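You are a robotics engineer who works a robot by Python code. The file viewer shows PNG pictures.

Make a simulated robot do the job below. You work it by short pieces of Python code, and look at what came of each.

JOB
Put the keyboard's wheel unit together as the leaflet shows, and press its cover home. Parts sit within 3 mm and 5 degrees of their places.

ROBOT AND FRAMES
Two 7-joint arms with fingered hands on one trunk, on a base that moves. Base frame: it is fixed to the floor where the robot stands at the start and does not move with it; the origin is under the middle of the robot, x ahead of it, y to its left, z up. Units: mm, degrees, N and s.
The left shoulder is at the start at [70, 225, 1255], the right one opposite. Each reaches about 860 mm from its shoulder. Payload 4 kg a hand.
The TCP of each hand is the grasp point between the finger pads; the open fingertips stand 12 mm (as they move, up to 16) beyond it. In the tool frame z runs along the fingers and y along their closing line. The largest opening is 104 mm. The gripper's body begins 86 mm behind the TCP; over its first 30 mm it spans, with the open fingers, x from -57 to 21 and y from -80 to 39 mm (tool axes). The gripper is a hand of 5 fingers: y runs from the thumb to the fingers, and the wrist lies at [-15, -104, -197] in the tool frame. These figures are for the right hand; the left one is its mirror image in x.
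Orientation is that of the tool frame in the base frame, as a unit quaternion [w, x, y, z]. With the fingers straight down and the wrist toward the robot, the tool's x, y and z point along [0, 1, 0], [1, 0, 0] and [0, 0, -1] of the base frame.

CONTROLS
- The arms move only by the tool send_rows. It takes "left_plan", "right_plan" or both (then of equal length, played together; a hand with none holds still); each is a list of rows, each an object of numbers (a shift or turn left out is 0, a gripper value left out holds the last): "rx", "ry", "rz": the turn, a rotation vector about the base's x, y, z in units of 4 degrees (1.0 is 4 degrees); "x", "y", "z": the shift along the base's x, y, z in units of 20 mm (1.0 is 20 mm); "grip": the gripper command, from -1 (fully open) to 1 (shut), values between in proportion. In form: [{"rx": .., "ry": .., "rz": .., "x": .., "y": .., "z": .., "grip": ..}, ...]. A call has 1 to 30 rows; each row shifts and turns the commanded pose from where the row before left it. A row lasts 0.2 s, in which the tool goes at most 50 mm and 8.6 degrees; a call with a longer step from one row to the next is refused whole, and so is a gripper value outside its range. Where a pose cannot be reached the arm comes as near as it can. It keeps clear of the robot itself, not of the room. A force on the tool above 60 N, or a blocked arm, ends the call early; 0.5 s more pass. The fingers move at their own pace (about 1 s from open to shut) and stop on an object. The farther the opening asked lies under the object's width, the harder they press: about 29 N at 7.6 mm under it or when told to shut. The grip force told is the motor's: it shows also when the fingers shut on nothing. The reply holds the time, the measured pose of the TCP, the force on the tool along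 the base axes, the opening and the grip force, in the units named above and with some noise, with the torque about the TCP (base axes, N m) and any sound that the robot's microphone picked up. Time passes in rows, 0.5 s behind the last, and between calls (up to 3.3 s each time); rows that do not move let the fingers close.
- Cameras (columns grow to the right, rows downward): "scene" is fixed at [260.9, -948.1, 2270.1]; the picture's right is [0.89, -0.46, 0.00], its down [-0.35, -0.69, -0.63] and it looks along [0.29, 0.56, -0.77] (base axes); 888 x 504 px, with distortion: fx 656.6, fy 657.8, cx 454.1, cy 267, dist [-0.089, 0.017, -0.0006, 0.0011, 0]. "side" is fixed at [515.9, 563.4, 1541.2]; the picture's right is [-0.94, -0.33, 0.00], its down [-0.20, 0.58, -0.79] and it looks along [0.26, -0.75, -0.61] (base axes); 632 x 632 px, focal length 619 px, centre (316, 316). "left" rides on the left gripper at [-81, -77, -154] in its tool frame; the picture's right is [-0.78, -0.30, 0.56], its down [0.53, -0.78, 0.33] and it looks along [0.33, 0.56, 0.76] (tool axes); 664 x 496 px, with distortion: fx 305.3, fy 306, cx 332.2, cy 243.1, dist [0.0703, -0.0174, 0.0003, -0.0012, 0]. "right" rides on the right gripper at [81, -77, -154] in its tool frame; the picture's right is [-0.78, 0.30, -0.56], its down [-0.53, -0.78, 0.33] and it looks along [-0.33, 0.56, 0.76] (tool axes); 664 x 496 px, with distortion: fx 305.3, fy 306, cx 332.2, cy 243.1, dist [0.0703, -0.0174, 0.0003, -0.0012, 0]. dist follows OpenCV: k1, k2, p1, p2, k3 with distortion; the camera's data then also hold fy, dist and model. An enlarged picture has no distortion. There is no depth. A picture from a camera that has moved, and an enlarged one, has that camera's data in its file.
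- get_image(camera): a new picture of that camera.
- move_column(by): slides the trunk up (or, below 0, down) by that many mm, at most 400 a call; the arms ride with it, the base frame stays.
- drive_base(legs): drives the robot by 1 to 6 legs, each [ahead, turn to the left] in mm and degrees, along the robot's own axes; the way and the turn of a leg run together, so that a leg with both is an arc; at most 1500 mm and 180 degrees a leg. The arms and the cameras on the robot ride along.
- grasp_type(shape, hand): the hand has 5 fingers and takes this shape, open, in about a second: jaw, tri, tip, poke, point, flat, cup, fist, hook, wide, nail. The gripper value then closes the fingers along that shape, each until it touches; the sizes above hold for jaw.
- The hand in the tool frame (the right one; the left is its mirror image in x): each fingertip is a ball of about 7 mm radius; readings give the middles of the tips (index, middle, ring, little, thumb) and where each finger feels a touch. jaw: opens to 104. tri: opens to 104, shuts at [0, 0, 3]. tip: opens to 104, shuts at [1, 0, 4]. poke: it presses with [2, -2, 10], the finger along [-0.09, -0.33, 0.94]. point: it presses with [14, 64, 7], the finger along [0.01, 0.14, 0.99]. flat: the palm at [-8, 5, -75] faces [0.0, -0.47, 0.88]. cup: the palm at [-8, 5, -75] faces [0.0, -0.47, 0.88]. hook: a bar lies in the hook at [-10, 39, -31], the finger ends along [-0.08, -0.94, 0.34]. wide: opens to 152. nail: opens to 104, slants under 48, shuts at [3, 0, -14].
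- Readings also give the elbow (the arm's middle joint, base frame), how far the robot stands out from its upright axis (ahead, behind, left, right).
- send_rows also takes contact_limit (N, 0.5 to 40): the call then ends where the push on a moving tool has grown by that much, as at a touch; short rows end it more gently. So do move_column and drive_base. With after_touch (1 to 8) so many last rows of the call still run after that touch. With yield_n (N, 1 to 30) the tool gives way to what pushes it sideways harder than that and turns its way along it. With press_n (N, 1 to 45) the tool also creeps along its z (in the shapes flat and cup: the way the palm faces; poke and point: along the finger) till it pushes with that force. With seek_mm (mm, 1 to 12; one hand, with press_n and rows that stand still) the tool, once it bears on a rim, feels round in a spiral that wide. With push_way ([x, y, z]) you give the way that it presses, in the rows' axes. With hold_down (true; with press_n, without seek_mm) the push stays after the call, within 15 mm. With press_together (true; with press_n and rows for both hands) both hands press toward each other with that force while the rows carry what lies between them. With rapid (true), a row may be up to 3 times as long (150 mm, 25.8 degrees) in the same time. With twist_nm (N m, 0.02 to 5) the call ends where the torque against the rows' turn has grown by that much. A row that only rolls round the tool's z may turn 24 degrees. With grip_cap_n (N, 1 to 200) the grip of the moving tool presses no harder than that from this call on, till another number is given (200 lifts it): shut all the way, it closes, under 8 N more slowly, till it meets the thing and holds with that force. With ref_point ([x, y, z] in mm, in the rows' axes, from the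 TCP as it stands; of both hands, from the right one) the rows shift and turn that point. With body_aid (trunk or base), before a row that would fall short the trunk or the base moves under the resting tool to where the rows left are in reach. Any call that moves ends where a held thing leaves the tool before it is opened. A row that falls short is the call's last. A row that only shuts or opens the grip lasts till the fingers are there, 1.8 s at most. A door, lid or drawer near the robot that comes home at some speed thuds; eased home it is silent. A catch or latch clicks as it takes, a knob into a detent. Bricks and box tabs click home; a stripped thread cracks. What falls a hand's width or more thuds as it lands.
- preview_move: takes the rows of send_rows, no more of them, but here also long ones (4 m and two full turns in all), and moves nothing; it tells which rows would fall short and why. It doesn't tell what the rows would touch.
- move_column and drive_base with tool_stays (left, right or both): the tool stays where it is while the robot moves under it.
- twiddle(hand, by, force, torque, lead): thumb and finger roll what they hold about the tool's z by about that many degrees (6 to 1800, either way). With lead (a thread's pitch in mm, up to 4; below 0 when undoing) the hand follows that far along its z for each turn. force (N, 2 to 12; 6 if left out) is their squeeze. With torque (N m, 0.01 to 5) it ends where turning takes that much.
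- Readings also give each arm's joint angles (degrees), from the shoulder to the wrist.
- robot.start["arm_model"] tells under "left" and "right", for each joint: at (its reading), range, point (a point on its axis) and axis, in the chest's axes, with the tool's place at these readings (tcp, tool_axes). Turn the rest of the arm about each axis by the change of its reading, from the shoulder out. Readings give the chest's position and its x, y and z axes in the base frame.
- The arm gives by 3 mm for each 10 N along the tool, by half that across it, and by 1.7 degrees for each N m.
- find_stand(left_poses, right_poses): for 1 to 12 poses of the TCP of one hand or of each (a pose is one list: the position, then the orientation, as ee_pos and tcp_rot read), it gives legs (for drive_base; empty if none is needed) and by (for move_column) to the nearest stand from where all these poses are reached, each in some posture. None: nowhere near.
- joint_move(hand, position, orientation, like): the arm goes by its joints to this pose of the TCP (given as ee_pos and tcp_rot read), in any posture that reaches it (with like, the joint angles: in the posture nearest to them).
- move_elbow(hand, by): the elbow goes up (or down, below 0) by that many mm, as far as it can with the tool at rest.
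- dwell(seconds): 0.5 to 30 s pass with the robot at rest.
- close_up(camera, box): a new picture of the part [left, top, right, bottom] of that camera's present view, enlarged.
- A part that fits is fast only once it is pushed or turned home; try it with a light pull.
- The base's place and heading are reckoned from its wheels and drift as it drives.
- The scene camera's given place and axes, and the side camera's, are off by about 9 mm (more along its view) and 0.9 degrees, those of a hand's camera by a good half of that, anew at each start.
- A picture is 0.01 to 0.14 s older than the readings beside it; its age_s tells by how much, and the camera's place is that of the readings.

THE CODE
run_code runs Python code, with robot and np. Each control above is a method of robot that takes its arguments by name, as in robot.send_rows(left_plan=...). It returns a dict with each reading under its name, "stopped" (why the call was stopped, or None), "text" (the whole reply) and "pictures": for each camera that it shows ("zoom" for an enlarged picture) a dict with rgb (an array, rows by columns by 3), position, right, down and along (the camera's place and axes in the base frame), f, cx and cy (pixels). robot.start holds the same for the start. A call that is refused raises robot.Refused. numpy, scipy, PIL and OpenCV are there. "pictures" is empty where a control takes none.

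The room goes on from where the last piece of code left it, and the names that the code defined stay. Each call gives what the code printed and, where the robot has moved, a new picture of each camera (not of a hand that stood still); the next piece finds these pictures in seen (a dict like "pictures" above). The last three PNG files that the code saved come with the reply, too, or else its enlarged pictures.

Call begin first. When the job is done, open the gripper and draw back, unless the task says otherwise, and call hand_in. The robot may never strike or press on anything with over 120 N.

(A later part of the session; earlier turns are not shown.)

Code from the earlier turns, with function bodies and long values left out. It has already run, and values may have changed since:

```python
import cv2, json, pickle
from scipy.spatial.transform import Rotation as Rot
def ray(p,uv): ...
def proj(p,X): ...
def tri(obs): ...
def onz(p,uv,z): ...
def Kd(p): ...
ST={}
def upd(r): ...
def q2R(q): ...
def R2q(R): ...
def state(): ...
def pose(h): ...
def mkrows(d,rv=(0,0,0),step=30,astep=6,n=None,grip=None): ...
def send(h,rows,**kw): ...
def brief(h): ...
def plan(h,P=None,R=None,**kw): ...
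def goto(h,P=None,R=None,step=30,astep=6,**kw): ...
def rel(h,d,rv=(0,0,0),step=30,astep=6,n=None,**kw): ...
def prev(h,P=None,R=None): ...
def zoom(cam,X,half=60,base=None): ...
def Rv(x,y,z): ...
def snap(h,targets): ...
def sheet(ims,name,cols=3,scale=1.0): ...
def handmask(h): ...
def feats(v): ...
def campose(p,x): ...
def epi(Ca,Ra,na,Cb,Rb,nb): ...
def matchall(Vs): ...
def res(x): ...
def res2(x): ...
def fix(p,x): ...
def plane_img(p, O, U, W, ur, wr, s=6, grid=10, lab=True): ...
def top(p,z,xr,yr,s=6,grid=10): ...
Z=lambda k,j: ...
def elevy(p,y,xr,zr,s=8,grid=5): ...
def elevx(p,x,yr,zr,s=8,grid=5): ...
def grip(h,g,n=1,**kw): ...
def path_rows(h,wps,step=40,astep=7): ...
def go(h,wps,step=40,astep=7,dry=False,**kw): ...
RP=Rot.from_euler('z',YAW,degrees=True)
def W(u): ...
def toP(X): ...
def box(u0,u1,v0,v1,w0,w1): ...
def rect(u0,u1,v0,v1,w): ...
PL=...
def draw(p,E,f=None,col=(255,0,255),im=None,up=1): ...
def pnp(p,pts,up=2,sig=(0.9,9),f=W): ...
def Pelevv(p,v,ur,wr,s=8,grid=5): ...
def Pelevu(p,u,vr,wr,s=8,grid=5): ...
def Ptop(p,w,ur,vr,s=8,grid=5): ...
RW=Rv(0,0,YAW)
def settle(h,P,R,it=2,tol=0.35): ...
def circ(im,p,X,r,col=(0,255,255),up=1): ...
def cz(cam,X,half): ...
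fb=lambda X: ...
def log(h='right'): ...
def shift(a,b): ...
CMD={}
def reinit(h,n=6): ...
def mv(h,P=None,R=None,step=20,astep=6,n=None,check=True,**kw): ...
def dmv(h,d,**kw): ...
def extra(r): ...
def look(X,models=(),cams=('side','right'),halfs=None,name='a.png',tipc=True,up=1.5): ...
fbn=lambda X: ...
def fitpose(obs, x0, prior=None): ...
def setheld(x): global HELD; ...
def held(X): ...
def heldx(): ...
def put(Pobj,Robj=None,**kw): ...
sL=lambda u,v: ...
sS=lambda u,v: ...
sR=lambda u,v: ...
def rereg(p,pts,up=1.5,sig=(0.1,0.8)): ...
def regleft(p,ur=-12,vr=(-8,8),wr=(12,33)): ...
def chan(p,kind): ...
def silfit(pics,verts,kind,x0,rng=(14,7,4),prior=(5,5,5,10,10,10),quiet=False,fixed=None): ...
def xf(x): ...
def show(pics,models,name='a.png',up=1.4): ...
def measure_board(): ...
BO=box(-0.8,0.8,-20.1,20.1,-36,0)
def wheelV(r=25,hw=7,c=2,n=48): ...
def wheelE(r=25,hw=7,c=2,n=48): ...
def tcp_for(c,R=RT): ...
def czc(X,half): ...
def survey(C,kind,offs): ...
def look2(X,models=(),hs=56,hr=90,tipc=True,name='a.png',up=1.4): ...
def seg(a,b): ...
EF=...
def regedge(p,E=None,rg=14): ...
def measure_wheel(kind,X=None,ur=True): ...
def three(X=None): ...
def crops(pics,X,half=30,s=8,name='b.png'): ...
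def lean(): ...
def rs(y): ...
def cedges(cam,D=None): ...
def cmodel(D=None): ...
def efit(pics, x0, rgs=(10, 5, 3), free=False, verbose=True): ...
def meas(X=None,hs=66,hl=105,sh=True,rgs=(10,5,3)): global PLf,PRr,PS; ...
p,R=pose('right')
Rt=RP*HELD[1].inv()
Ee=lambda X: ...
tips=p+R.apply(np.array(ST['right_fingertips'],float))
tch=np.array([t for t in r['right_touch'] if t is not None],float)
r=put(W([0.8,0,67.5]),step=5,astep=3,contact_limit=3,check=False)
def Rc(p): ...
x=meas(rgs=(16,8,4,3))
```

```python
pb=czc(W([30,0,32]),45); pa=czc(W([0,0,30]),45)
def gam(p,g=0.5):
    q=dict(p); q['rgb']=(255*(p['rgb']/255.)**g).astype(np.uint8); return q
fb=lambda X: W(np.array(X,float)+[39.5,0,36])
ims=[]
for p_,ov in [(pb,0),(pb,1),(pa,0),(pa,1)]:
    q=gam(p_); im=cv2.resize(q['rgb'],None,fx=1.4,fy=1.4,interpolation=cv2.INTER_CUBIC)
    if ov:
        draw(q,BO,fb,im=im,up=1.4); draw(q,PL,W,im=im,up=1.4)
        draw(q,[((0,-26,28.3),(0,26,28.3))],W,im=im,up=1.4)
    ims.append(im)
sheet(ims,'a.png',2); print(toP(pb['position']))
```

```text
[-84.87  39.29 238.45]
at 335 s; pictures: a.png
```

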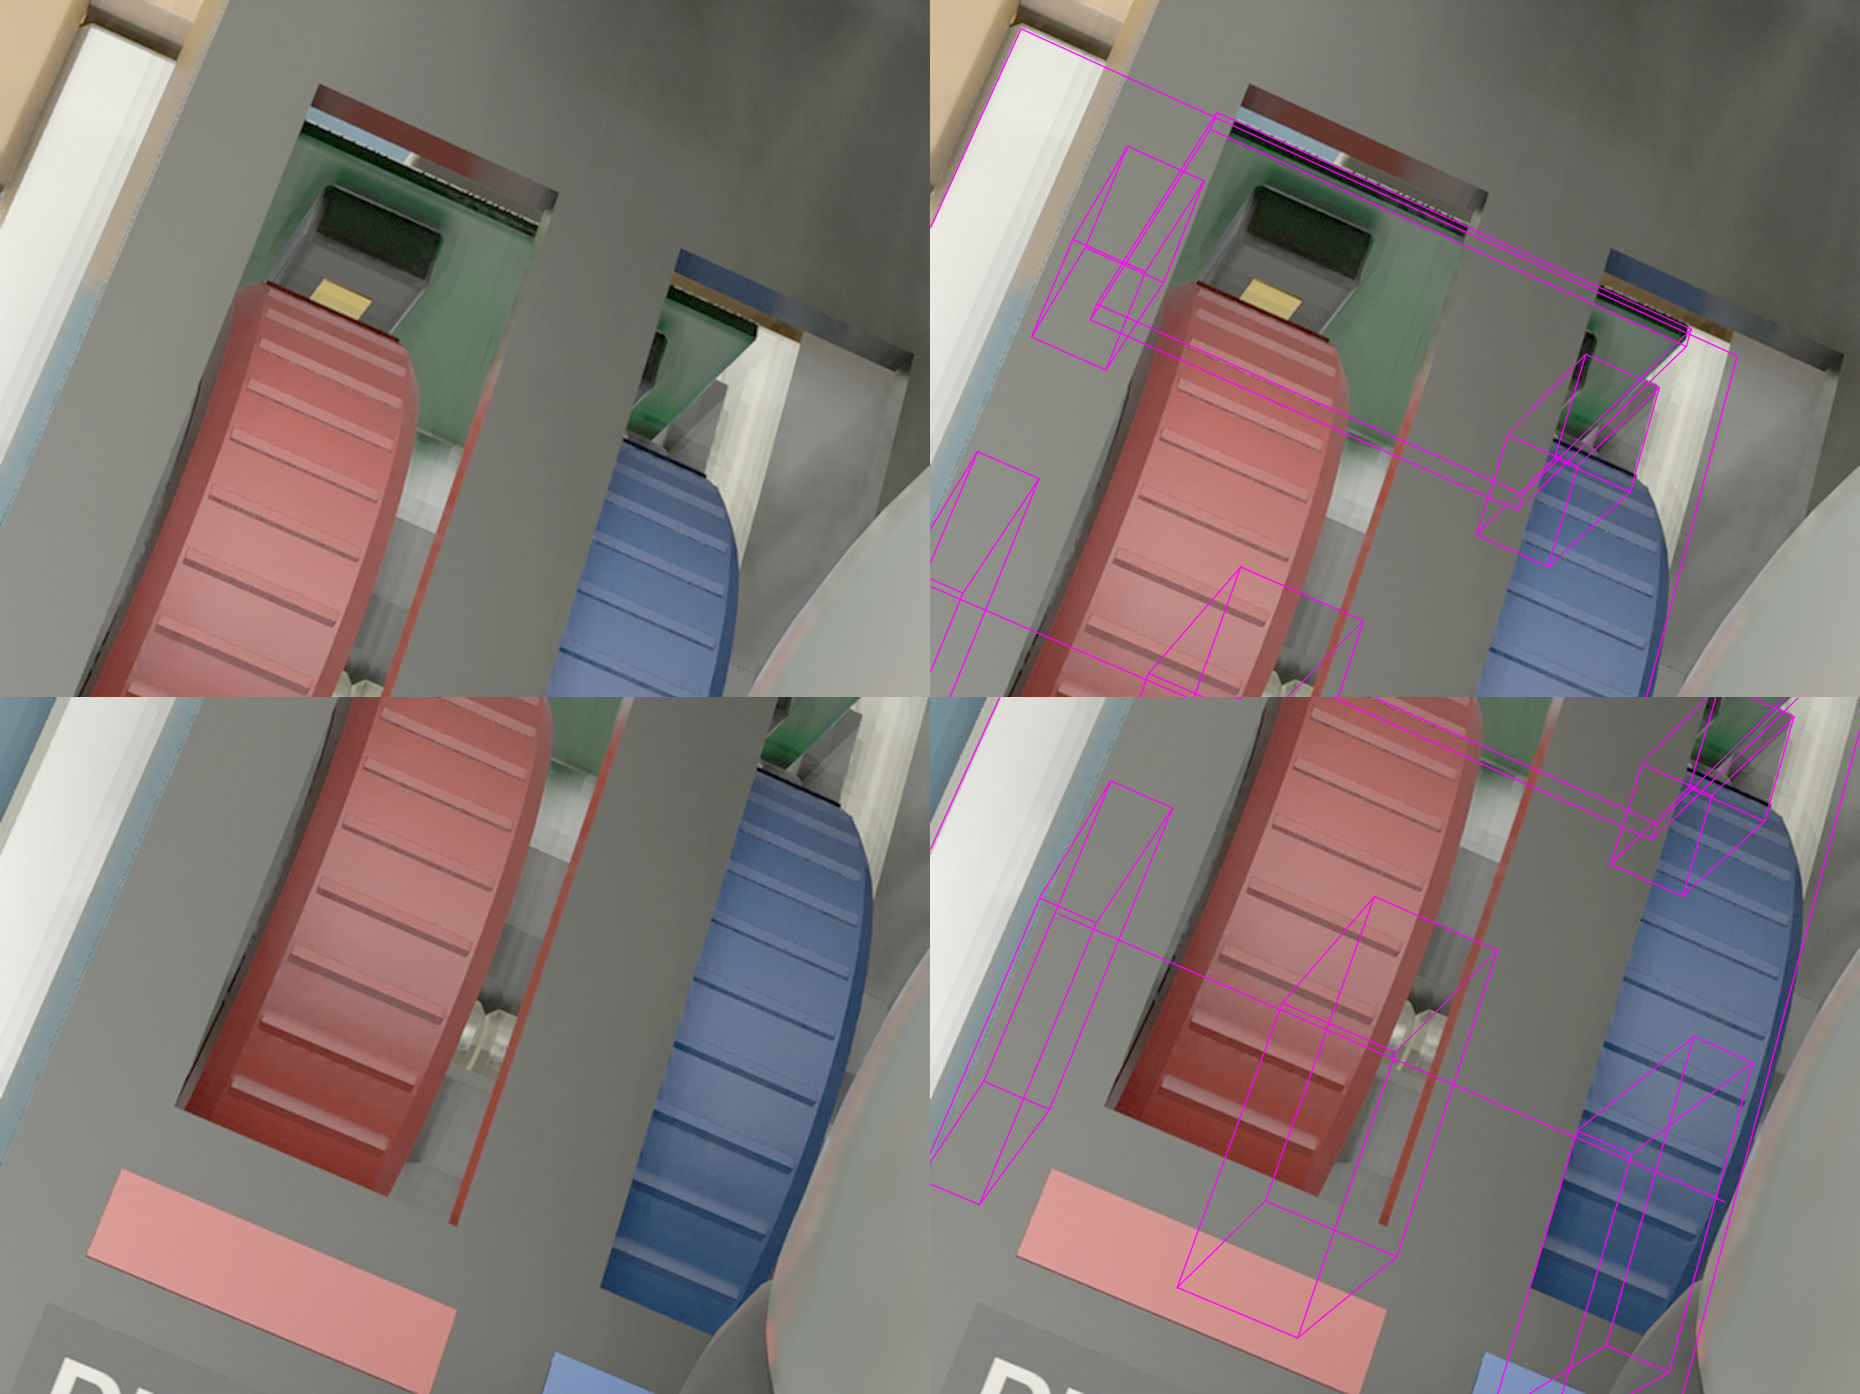

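```python
setheld(x)
Rt=RP*HELD[1].inv(); print('turn',(Rt*CMD['right'][1].inv()).as_rotvec(degrees=True))
r=put(W([0.0,0.0,57.3]),step=3.5,astep=1,contact_limit=3,check=False); extra(r)
for k in ['right_width','right_grip_force','right_fingertips']: print(k,r.get(k))
x=meas(rgs=(16,8,4,3))
```

```text
turn [ 1.25  0.13 -0.33]
cmd [733.69 -42.71 949.57] read-cmd [ 0.71 -0.29  0.33] [-0.15 -0.02 -0.14] F [-0.2, 0.9, 0.1] w 105.2 gf 1.3
['right_touch: [[5.6, 53.9, 2.8], [-11.0, 54.0, 3.0], [-27.4, 54.0, -2.4], -, [0.7, -55.9, -4.0]]']
right_width 105.2
right_grip_force 1.3
right_fingertips [[5.9, 59.5, 1.6], [-11.1, 60.4, 2.4], [-27.1, 59.4, -0.8], [-43.2, 53.2, -16.6], [0.6, -63.3, -0.2]]
reg px [0.02 0.   1.5 ] mm [ 0.1  -0.27  0.36]
reg px [0.02 5.   7.25] mm [ 0.24 -0.06  2.48]
side [(-0.3, 44), (0.2, 16), (-0.2, 33), (0.1, 15), (0.1, 19), (-0.1, 19), (-0.2, 5), (-2.1, 6), (-0.1, 19), (-0.2, 19), (0.7, 6), (-0.9, 6)]
left [(-0.3, 17), (1.4, 25), (0.2, 6), (0.3, 16)]
top [-0.62  0.92 57.72] bottom [-1.76  1.66 13.95] rot [ 0.95  1.52 -1.8 ] dim [55.6 28.9 43.8]
at 336 s; pictures: scene, right, side, a.png
```

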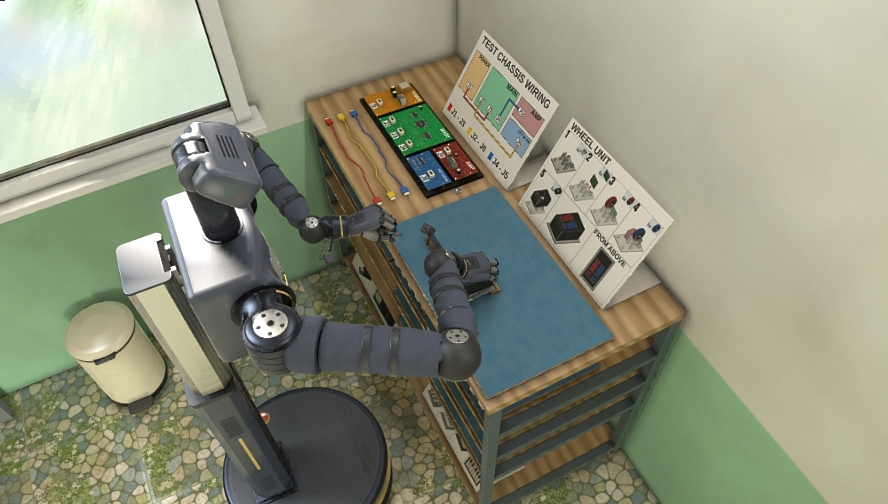

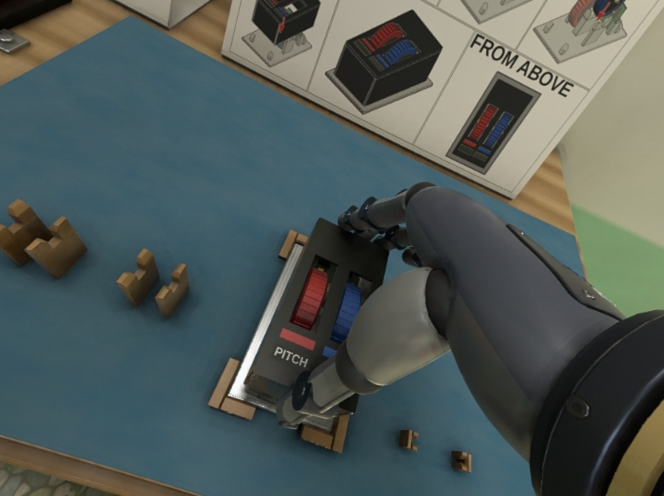

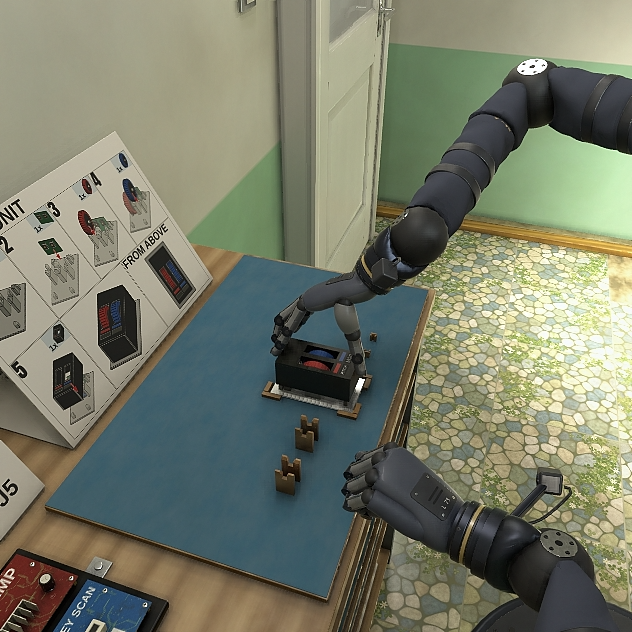

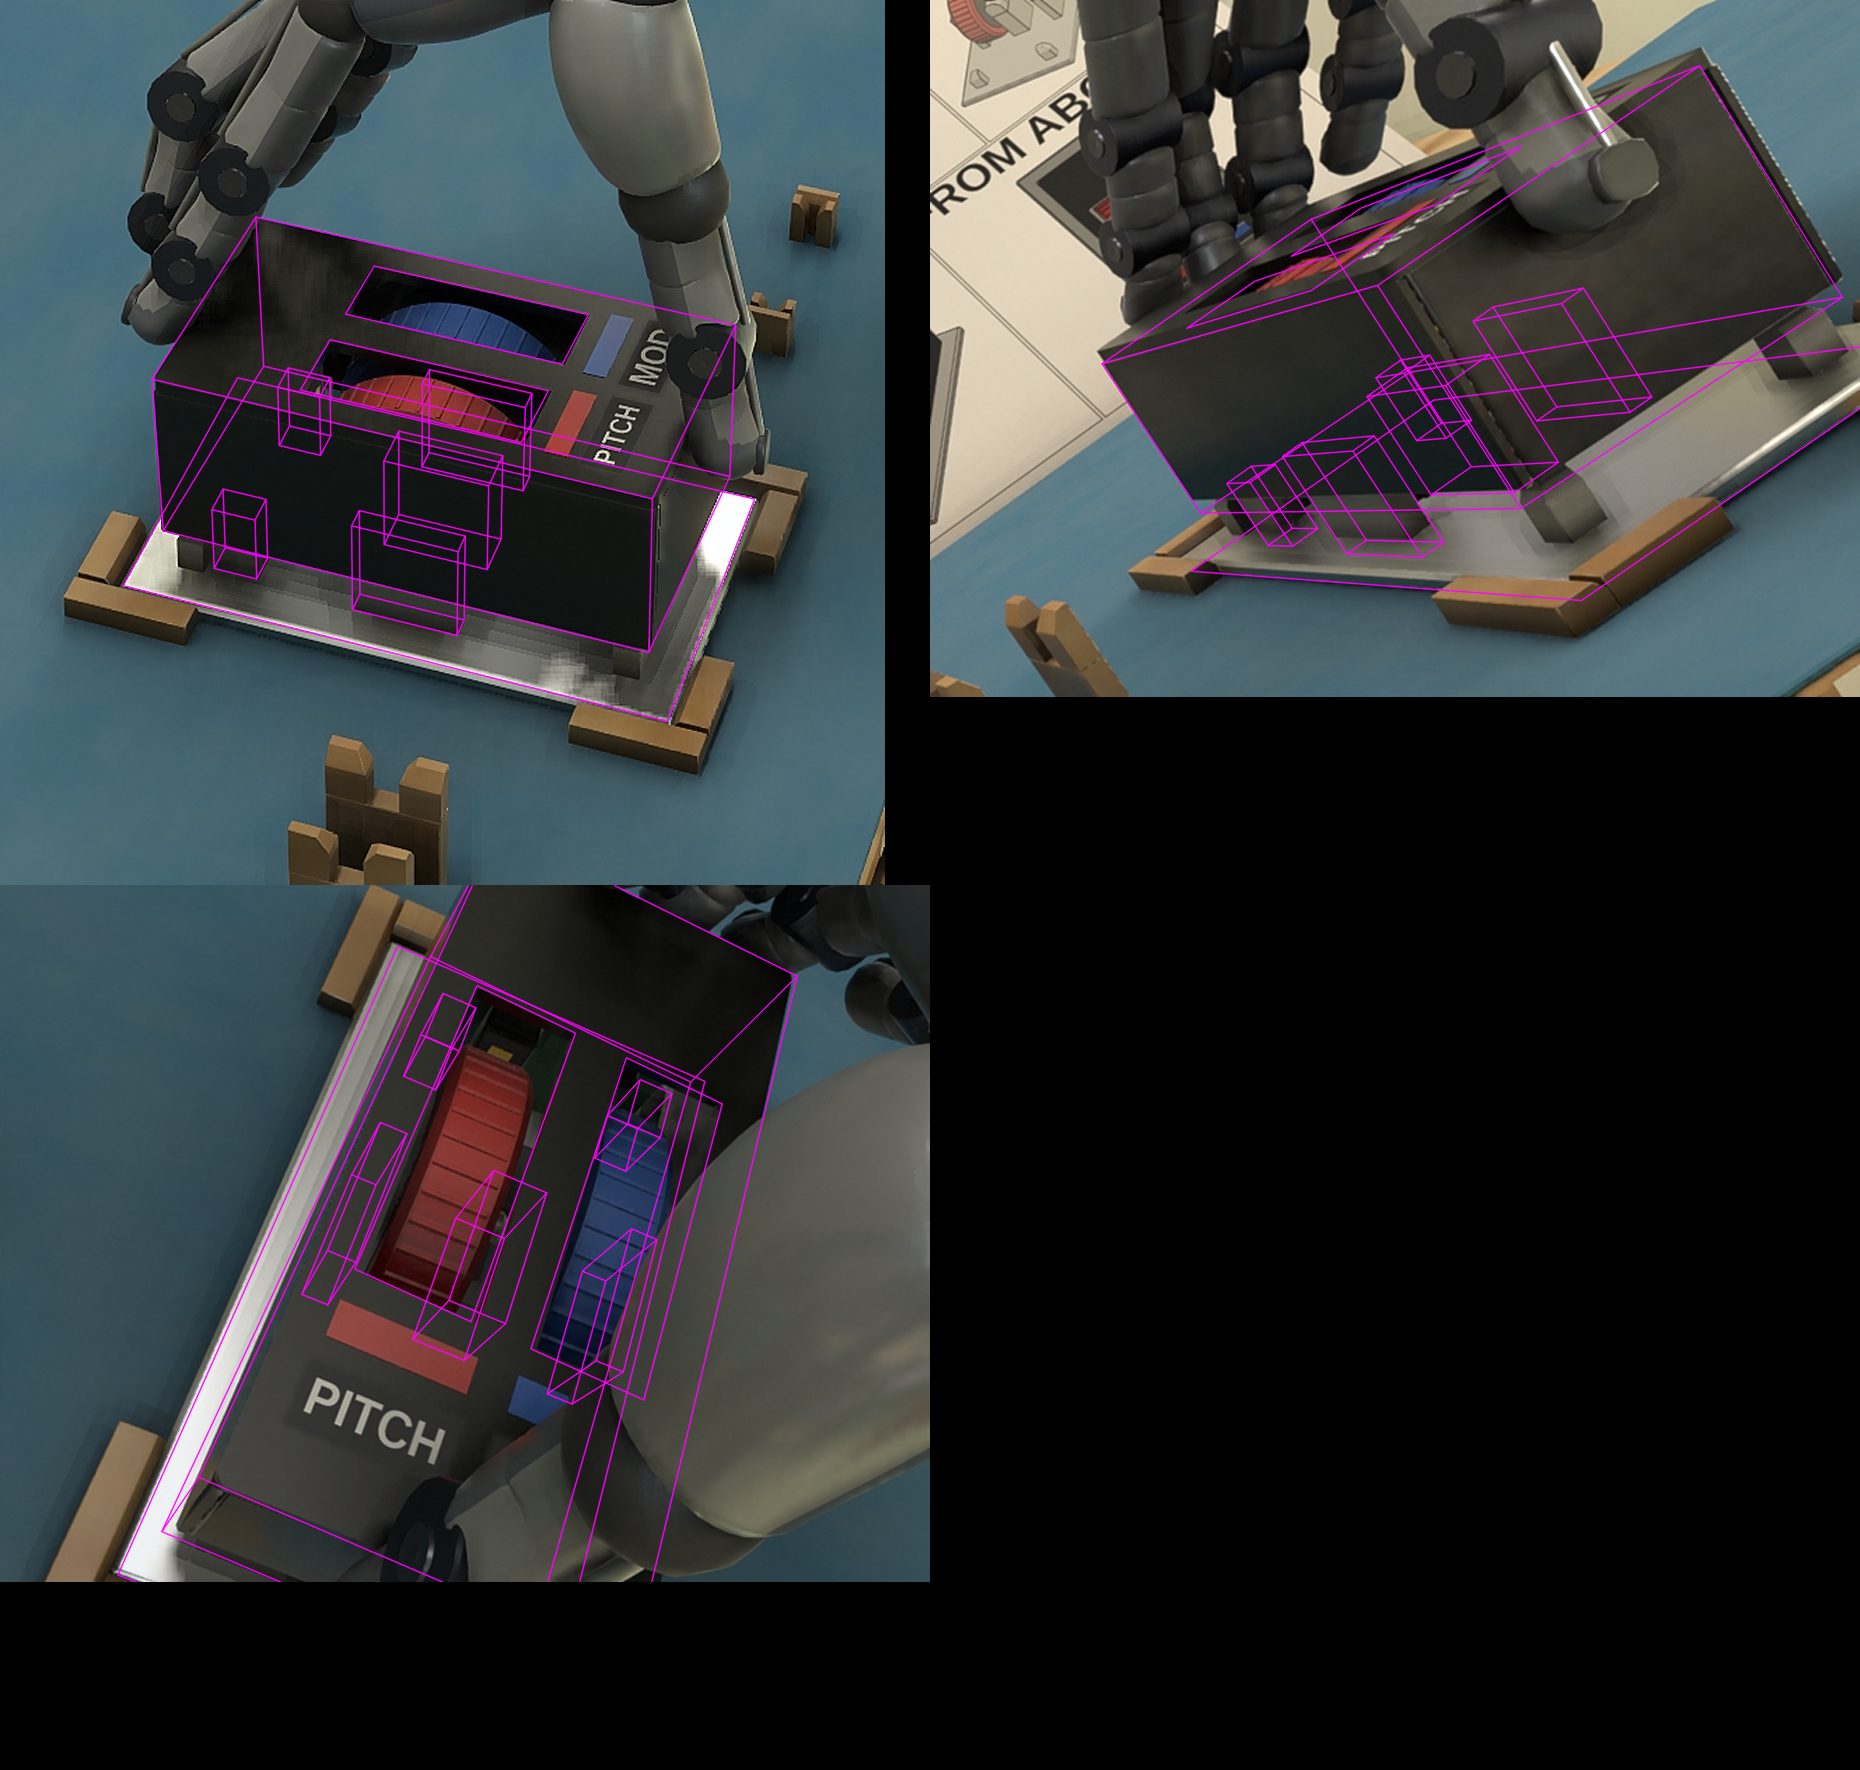

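```python
print(np.round(np.array(PL)[:4],1).tolist())
EF2=[e for e in np.array(EF)[15:]]+[np.array(e,float) for e in [((-30,35.5,0),(45,35.5,0)),((-62,-15,0),(-62,15,0))]]
EF2=[np.array([[e[0][0],e[0][1],min(e[0][2],5)],[e[1][0],e[1][1],min(e[1][2],5)]]) for e in EF2]
def shiftp(p,d):
    q=dict(p); q['position']=np.array(p['position'])+np.array(d,float); return q
def meas(X=None,hs=66,hl=105,sh=True,rgs=(10,5,3),x0=None,right=True):
    global PS,PLf,PRr
    x0=heldx() if x0 is None else x0
    X=W([0,0,25]) if X is None else X
    PS=shiftp(cz('side',X,hs),[-0.35,-0.12,0]); PLf=regedge(shiftp(cz('left',X,hl),[-0.2,0.42,-1.85]),E=EF2,rg=3)
    x=efit({'side':PS,'left':PLf},x0,rgs=rgs)
    L=[PS,PLf]
    if right: PRr=czc(W([0,5,25]),110); L.append(PRr)
    if sh: show(L,[(cmodel(),xf(x)),(list(np.array(PL)[:4])+EF2[:6],W)])
    return x
x=meas()
```

```text
[[[-62.0, -35.5, 0.0], [62.0, -35.5, 0.0]], [[62.0, -35.5, 0.0], [62.0, 35.5, 0.0]], [[62.0, 35.5, 0.0], [-62.0, 35.5, 0.0]], [[-62.0, 35.5, 0.0], [-62.0, -35.5, 0.0]]]
reg px [0.05 1.25 1.75] mm [ 0.06 -0.    0.61]
side [(-0.0, 44), (0.3, 16), (-0.0, 33), (0.5, 15), (0.0, 19), (-0.3, 19), (-2.5, 6), (-0.6, 6), (-0.2, 19), (-0.2, 19), (0.7, 6), (-0.5, 6)]
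left [(-0.3, 17), (-1.0, 44), (0.5, 22), (1.8, 16)]
top [-1.26  0.82 57.13] bottom [-1.84  1.53 13.34] rot [ 0.92  0.77 -1.04] dim [55.6 28.9 43.8]
at 336 s; pictures: a.png
```

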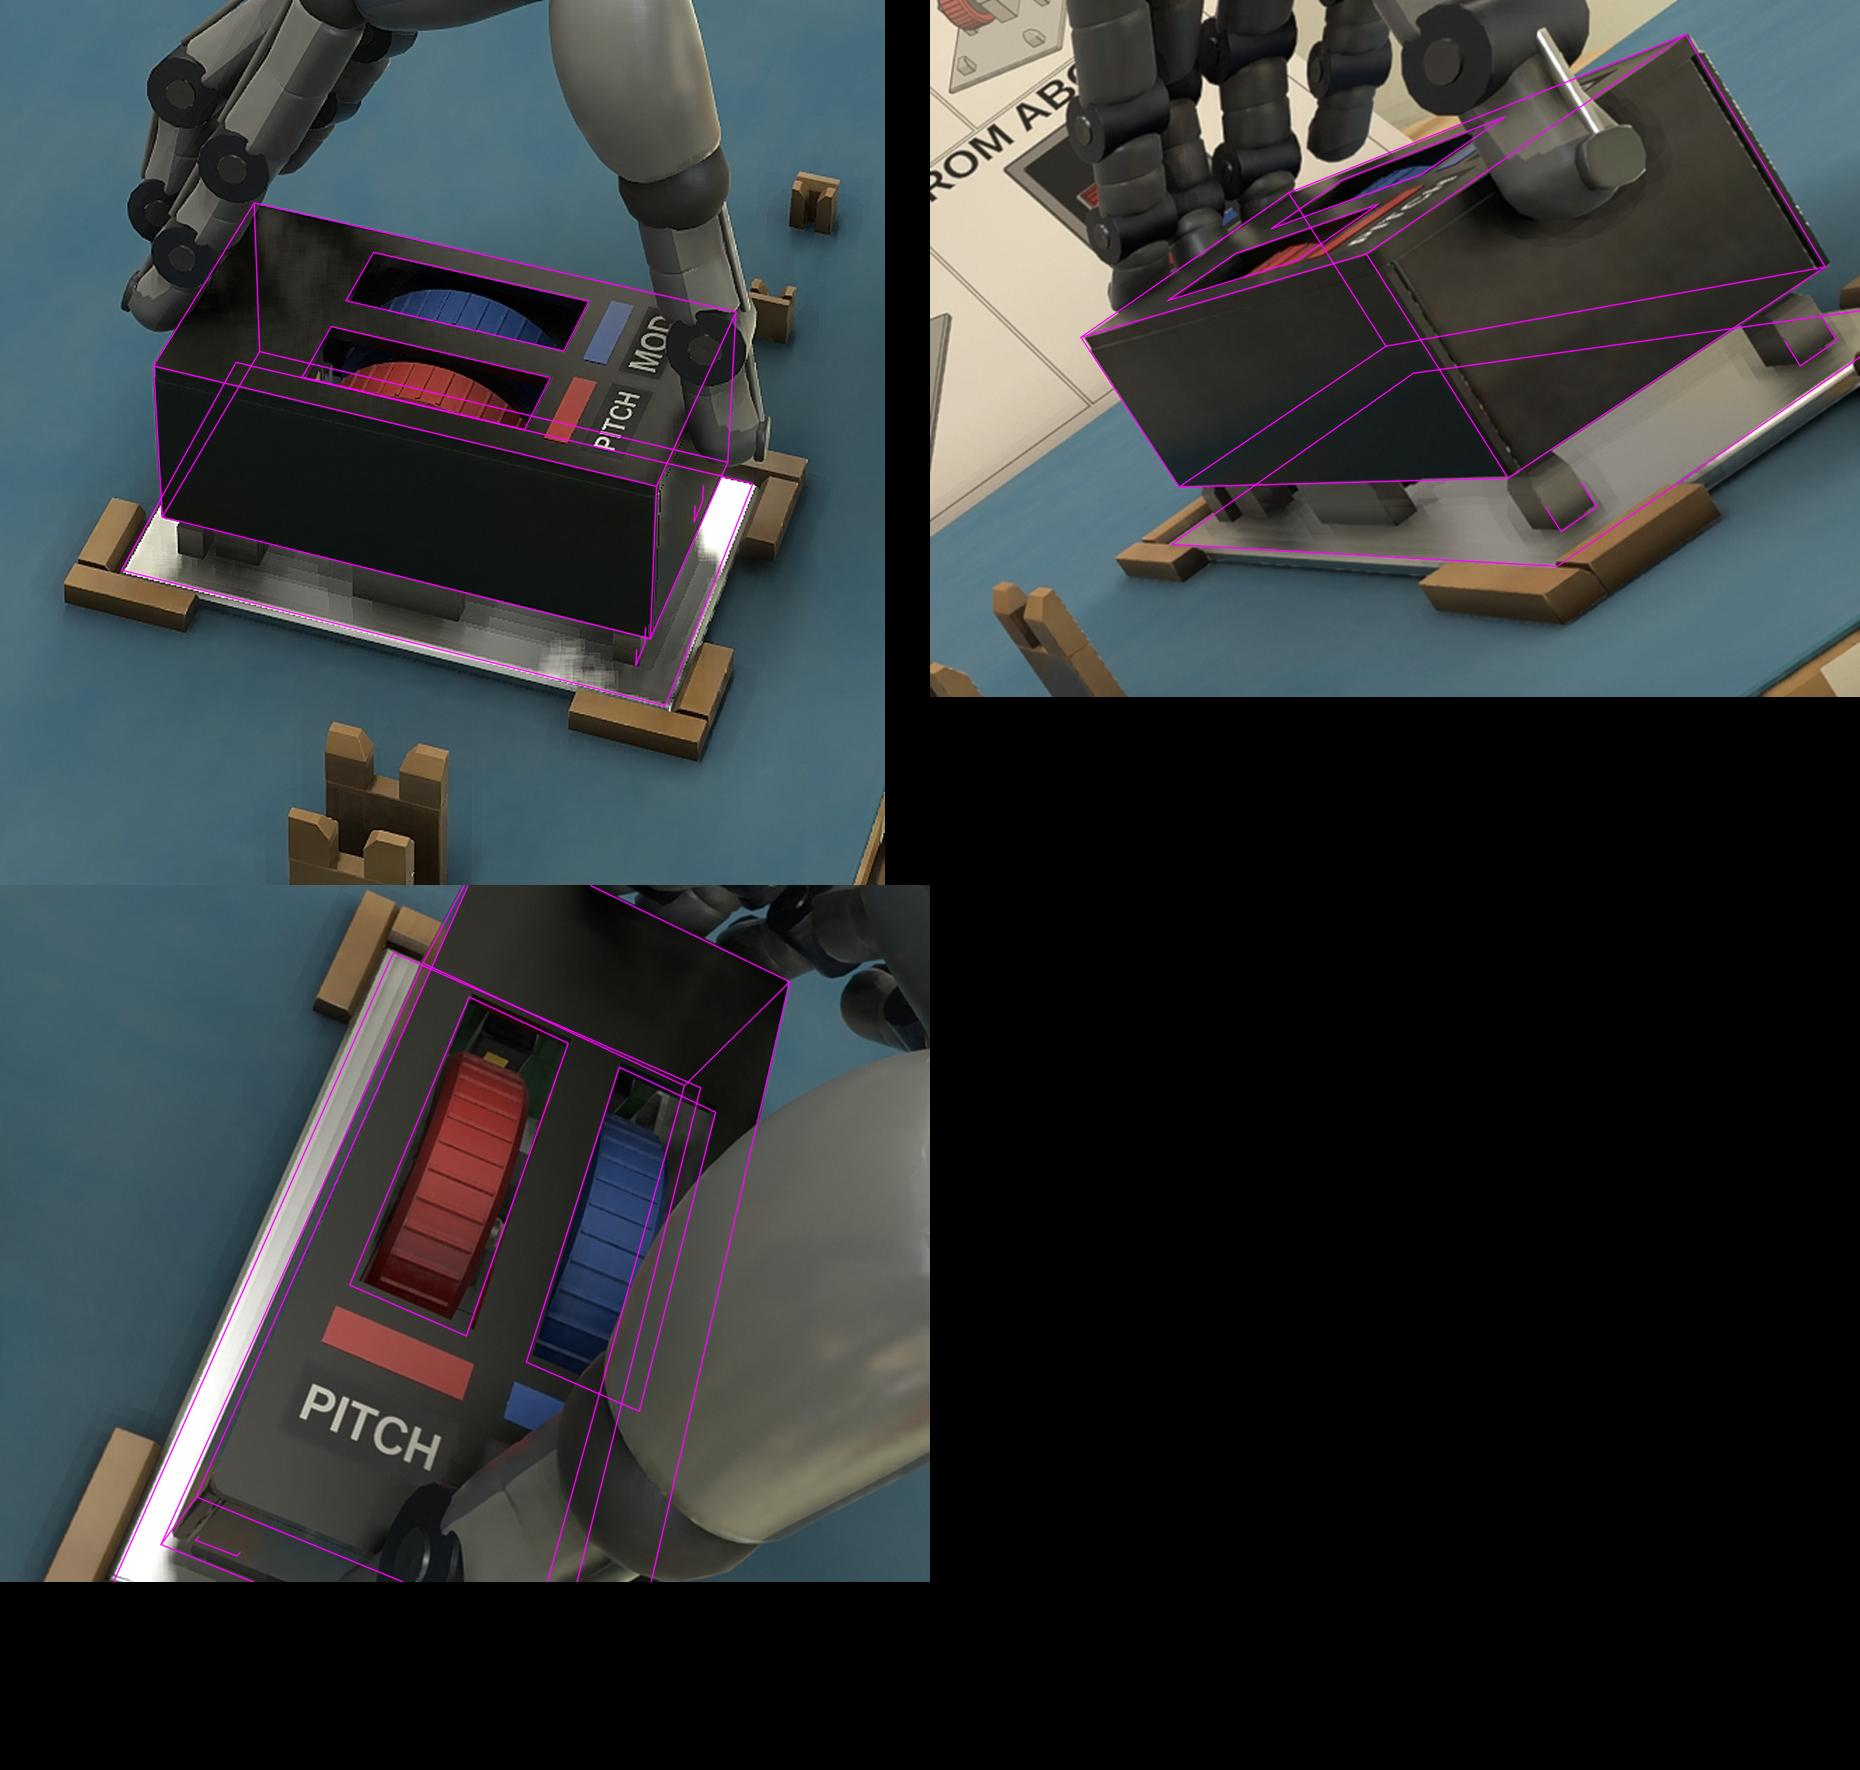

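```python
r=dmv('right',[1.4,-0.2,-2.0],n=1)
r=dmv('right',[0,0,-11],step=2.2,contact_limit=3); extra(r)
for k in ['right_width','right_grip_force','right_fingertips']: print(k,r.get(k))
x=meas(x0=np.r_[W([0,0,heldx()[2]-894]),0,0,1.1],rgs=(8,4,3))
```

```text
cmd [735.09 -42.91 947.57] read-cmd [-0.49 -0.79  0.63] [-0.23  0.06 -0.13] F [0.1, 0.5, 0.2] w 98.1 gf 3.2
cmd [735.09 -42.91 936.57] read-cmd [-1.79  0.01  1.83] [-0.22  0.05 -0.05] F [-1.5, 1.0, 2.0] w 99.5 gf 6.0
['right_touch: [[6.4, 55.5, 2.4], [-11.1, 54.1, 3.6], [-27.0, 53.8, -3.6], -, [0.8, -55.1, -4.6]]']
right_width 99.5
right_grip_force 6.0
right_fingertips [[6.2, 61.7, 2.2], [-11.4, 59.8, 2.7], [-27.1, 59.4, -0.8], [-43.2, 53.2, -16.6], [1.7, -62.7, 0.8]]
reg px [0.04 4.   1.75] mm [0.04 0.63 1.07]
side [(0.2, 44), (0.5, 16), (-0.3, 33), (0.3, 15), (0.1, 10), (-0.5, 19), (0.4, 6), (-0.6, 6), (0.0, 8), (-0.5, 19), (-2.6, 6), (-0.4, 6)]
left [(-0.2, 17), (-1.2, 44), (0.4, 23), (0.3, 16)]
top [-0.22  1.05 46.03] bottom [-0.83  1.34  2.24] rot [ 0.37  0.81 -0.67] dim [55.6 28.9 43.8]
at 339 s; pictures: scene, right, side, a.png
```

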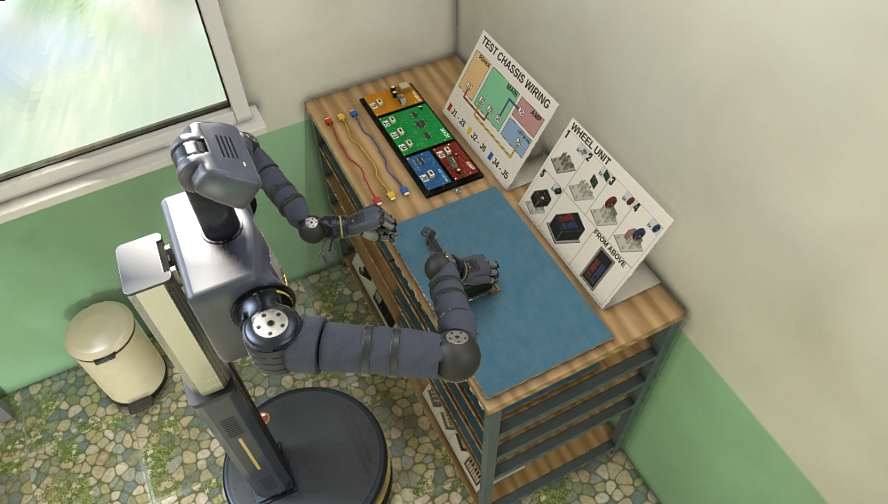

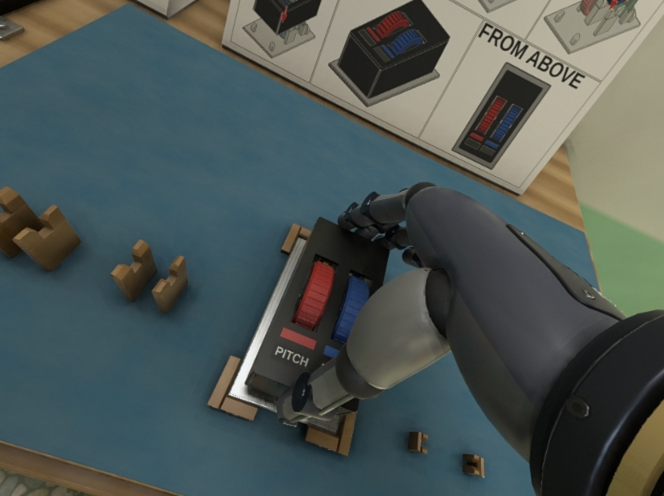

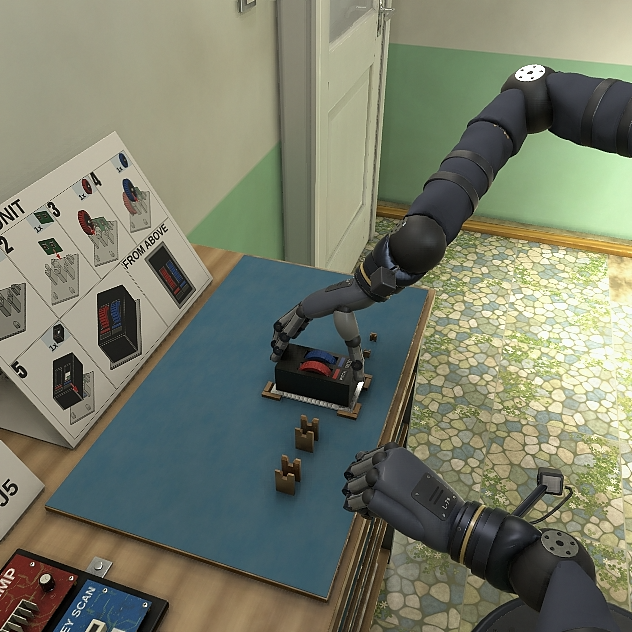

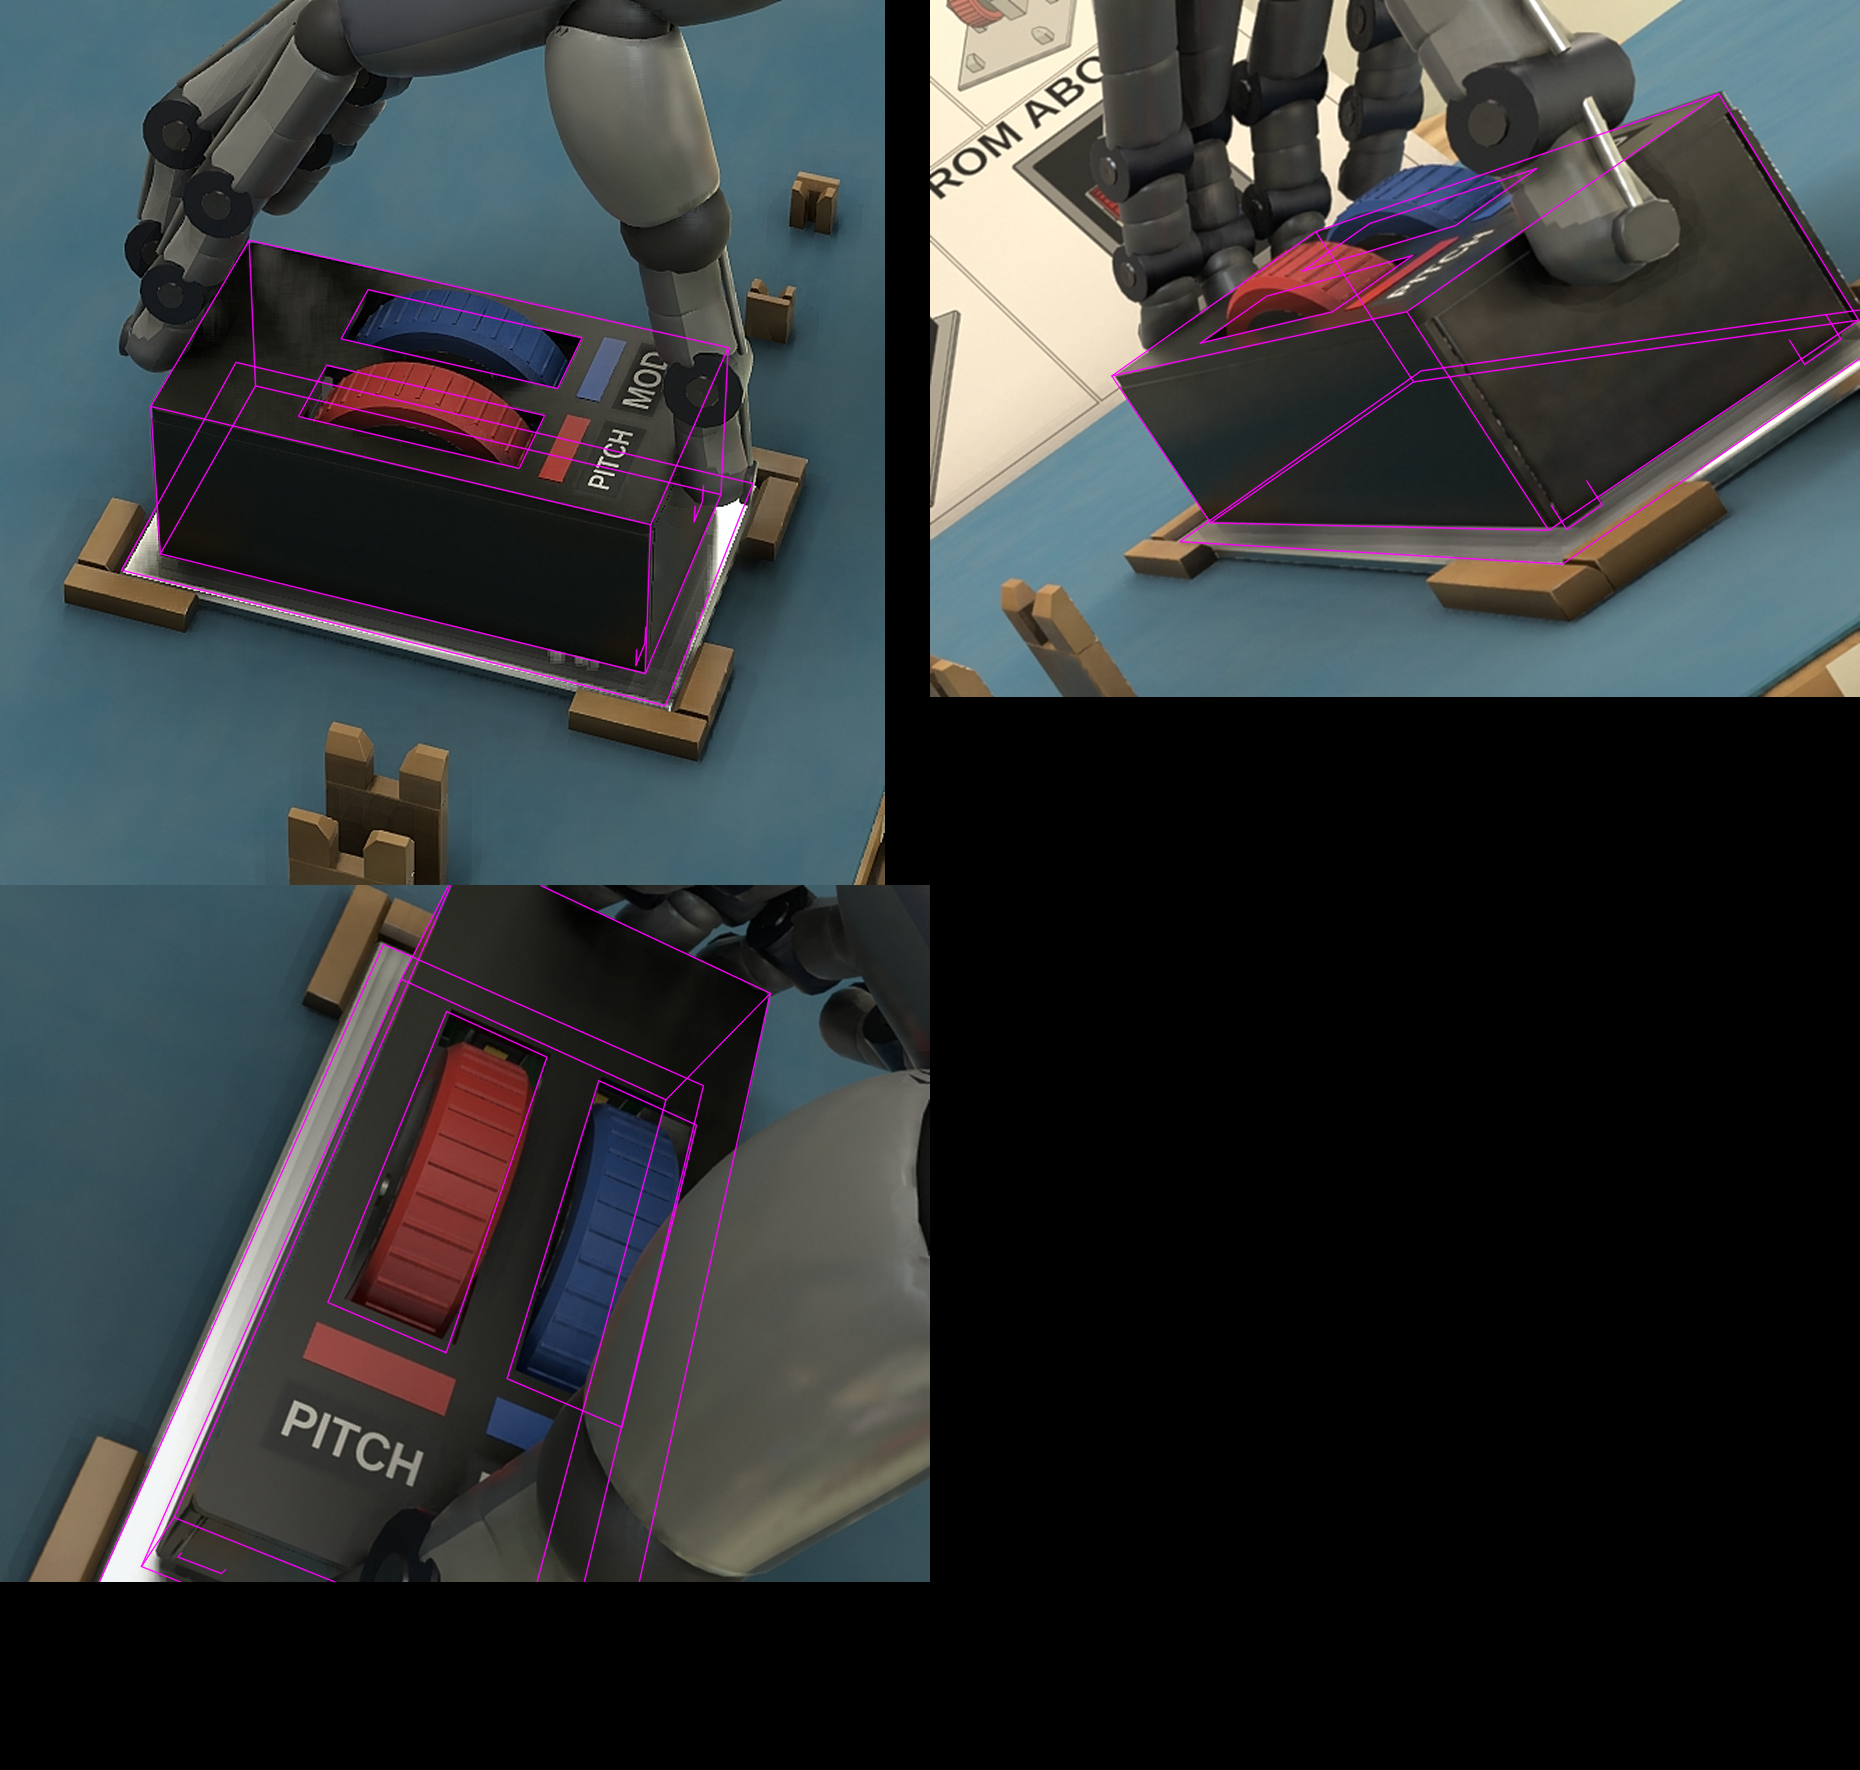

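```python
r=send('right',[{'grip':-0.55},{'grip':-0.66},{'grip':-0.66},{'grip':-0.66}]); extra(r); print(r['right_width'],r['right_force'])
r=dmv('right',[0,0,45],step=5,contact_limit=3); extra(r)
r=mv('right',W([0,0,100]),RW,step=10,astep=4)
x=meas(x0=np.r_[W([0,0,46]),0,0,1.1],rgs=(5,3),sh=False)
PS0,PL0=PS,PLf
show([PS,gam(PLf,0.7),PRr],[])
```

```text
[]
126.1 [0.2, -0.1, 0.8]
cmd [735.09 -42.91 981.57] read-cmd [ 0.01 -1.99  1.23] [-0.23  0.06 -0.13] F [-0.2, -0.3, -0.2] w 126.1 gf 0.0
[]
cmd [733.  -46.6 994. ] read-cmd [ 0.5 -0.2  0.5] [-0.08 -0.08  0.03] F [0.8, -0.3, -0.1] w 126.1 gf 0.0
reg px [0.04 3.5  2.75] mm [0.08 0.35 1.21]
side [(0.5, 44), (0.8, 16), (-0.1, 33), (-1.9, 15), (3.6, 7), (-0.7, 19), (0.2, 6), (-1.8, 6), (-0.2, 6), (-0.9, 19), (-0.7, 6), (-1.1, 6)]
left [(-0.3, 17), (-1.6, 44), (-0.3, 23), (-0.4, 16)]
top [-0.55  0.98 44.93] bottom [-1.16  0.91  1.13] rot [-0.1   0.8  -1.01] dim [55.6 28.9 43.8]
at 345 s; pictures: scene, right, side, a.png
```

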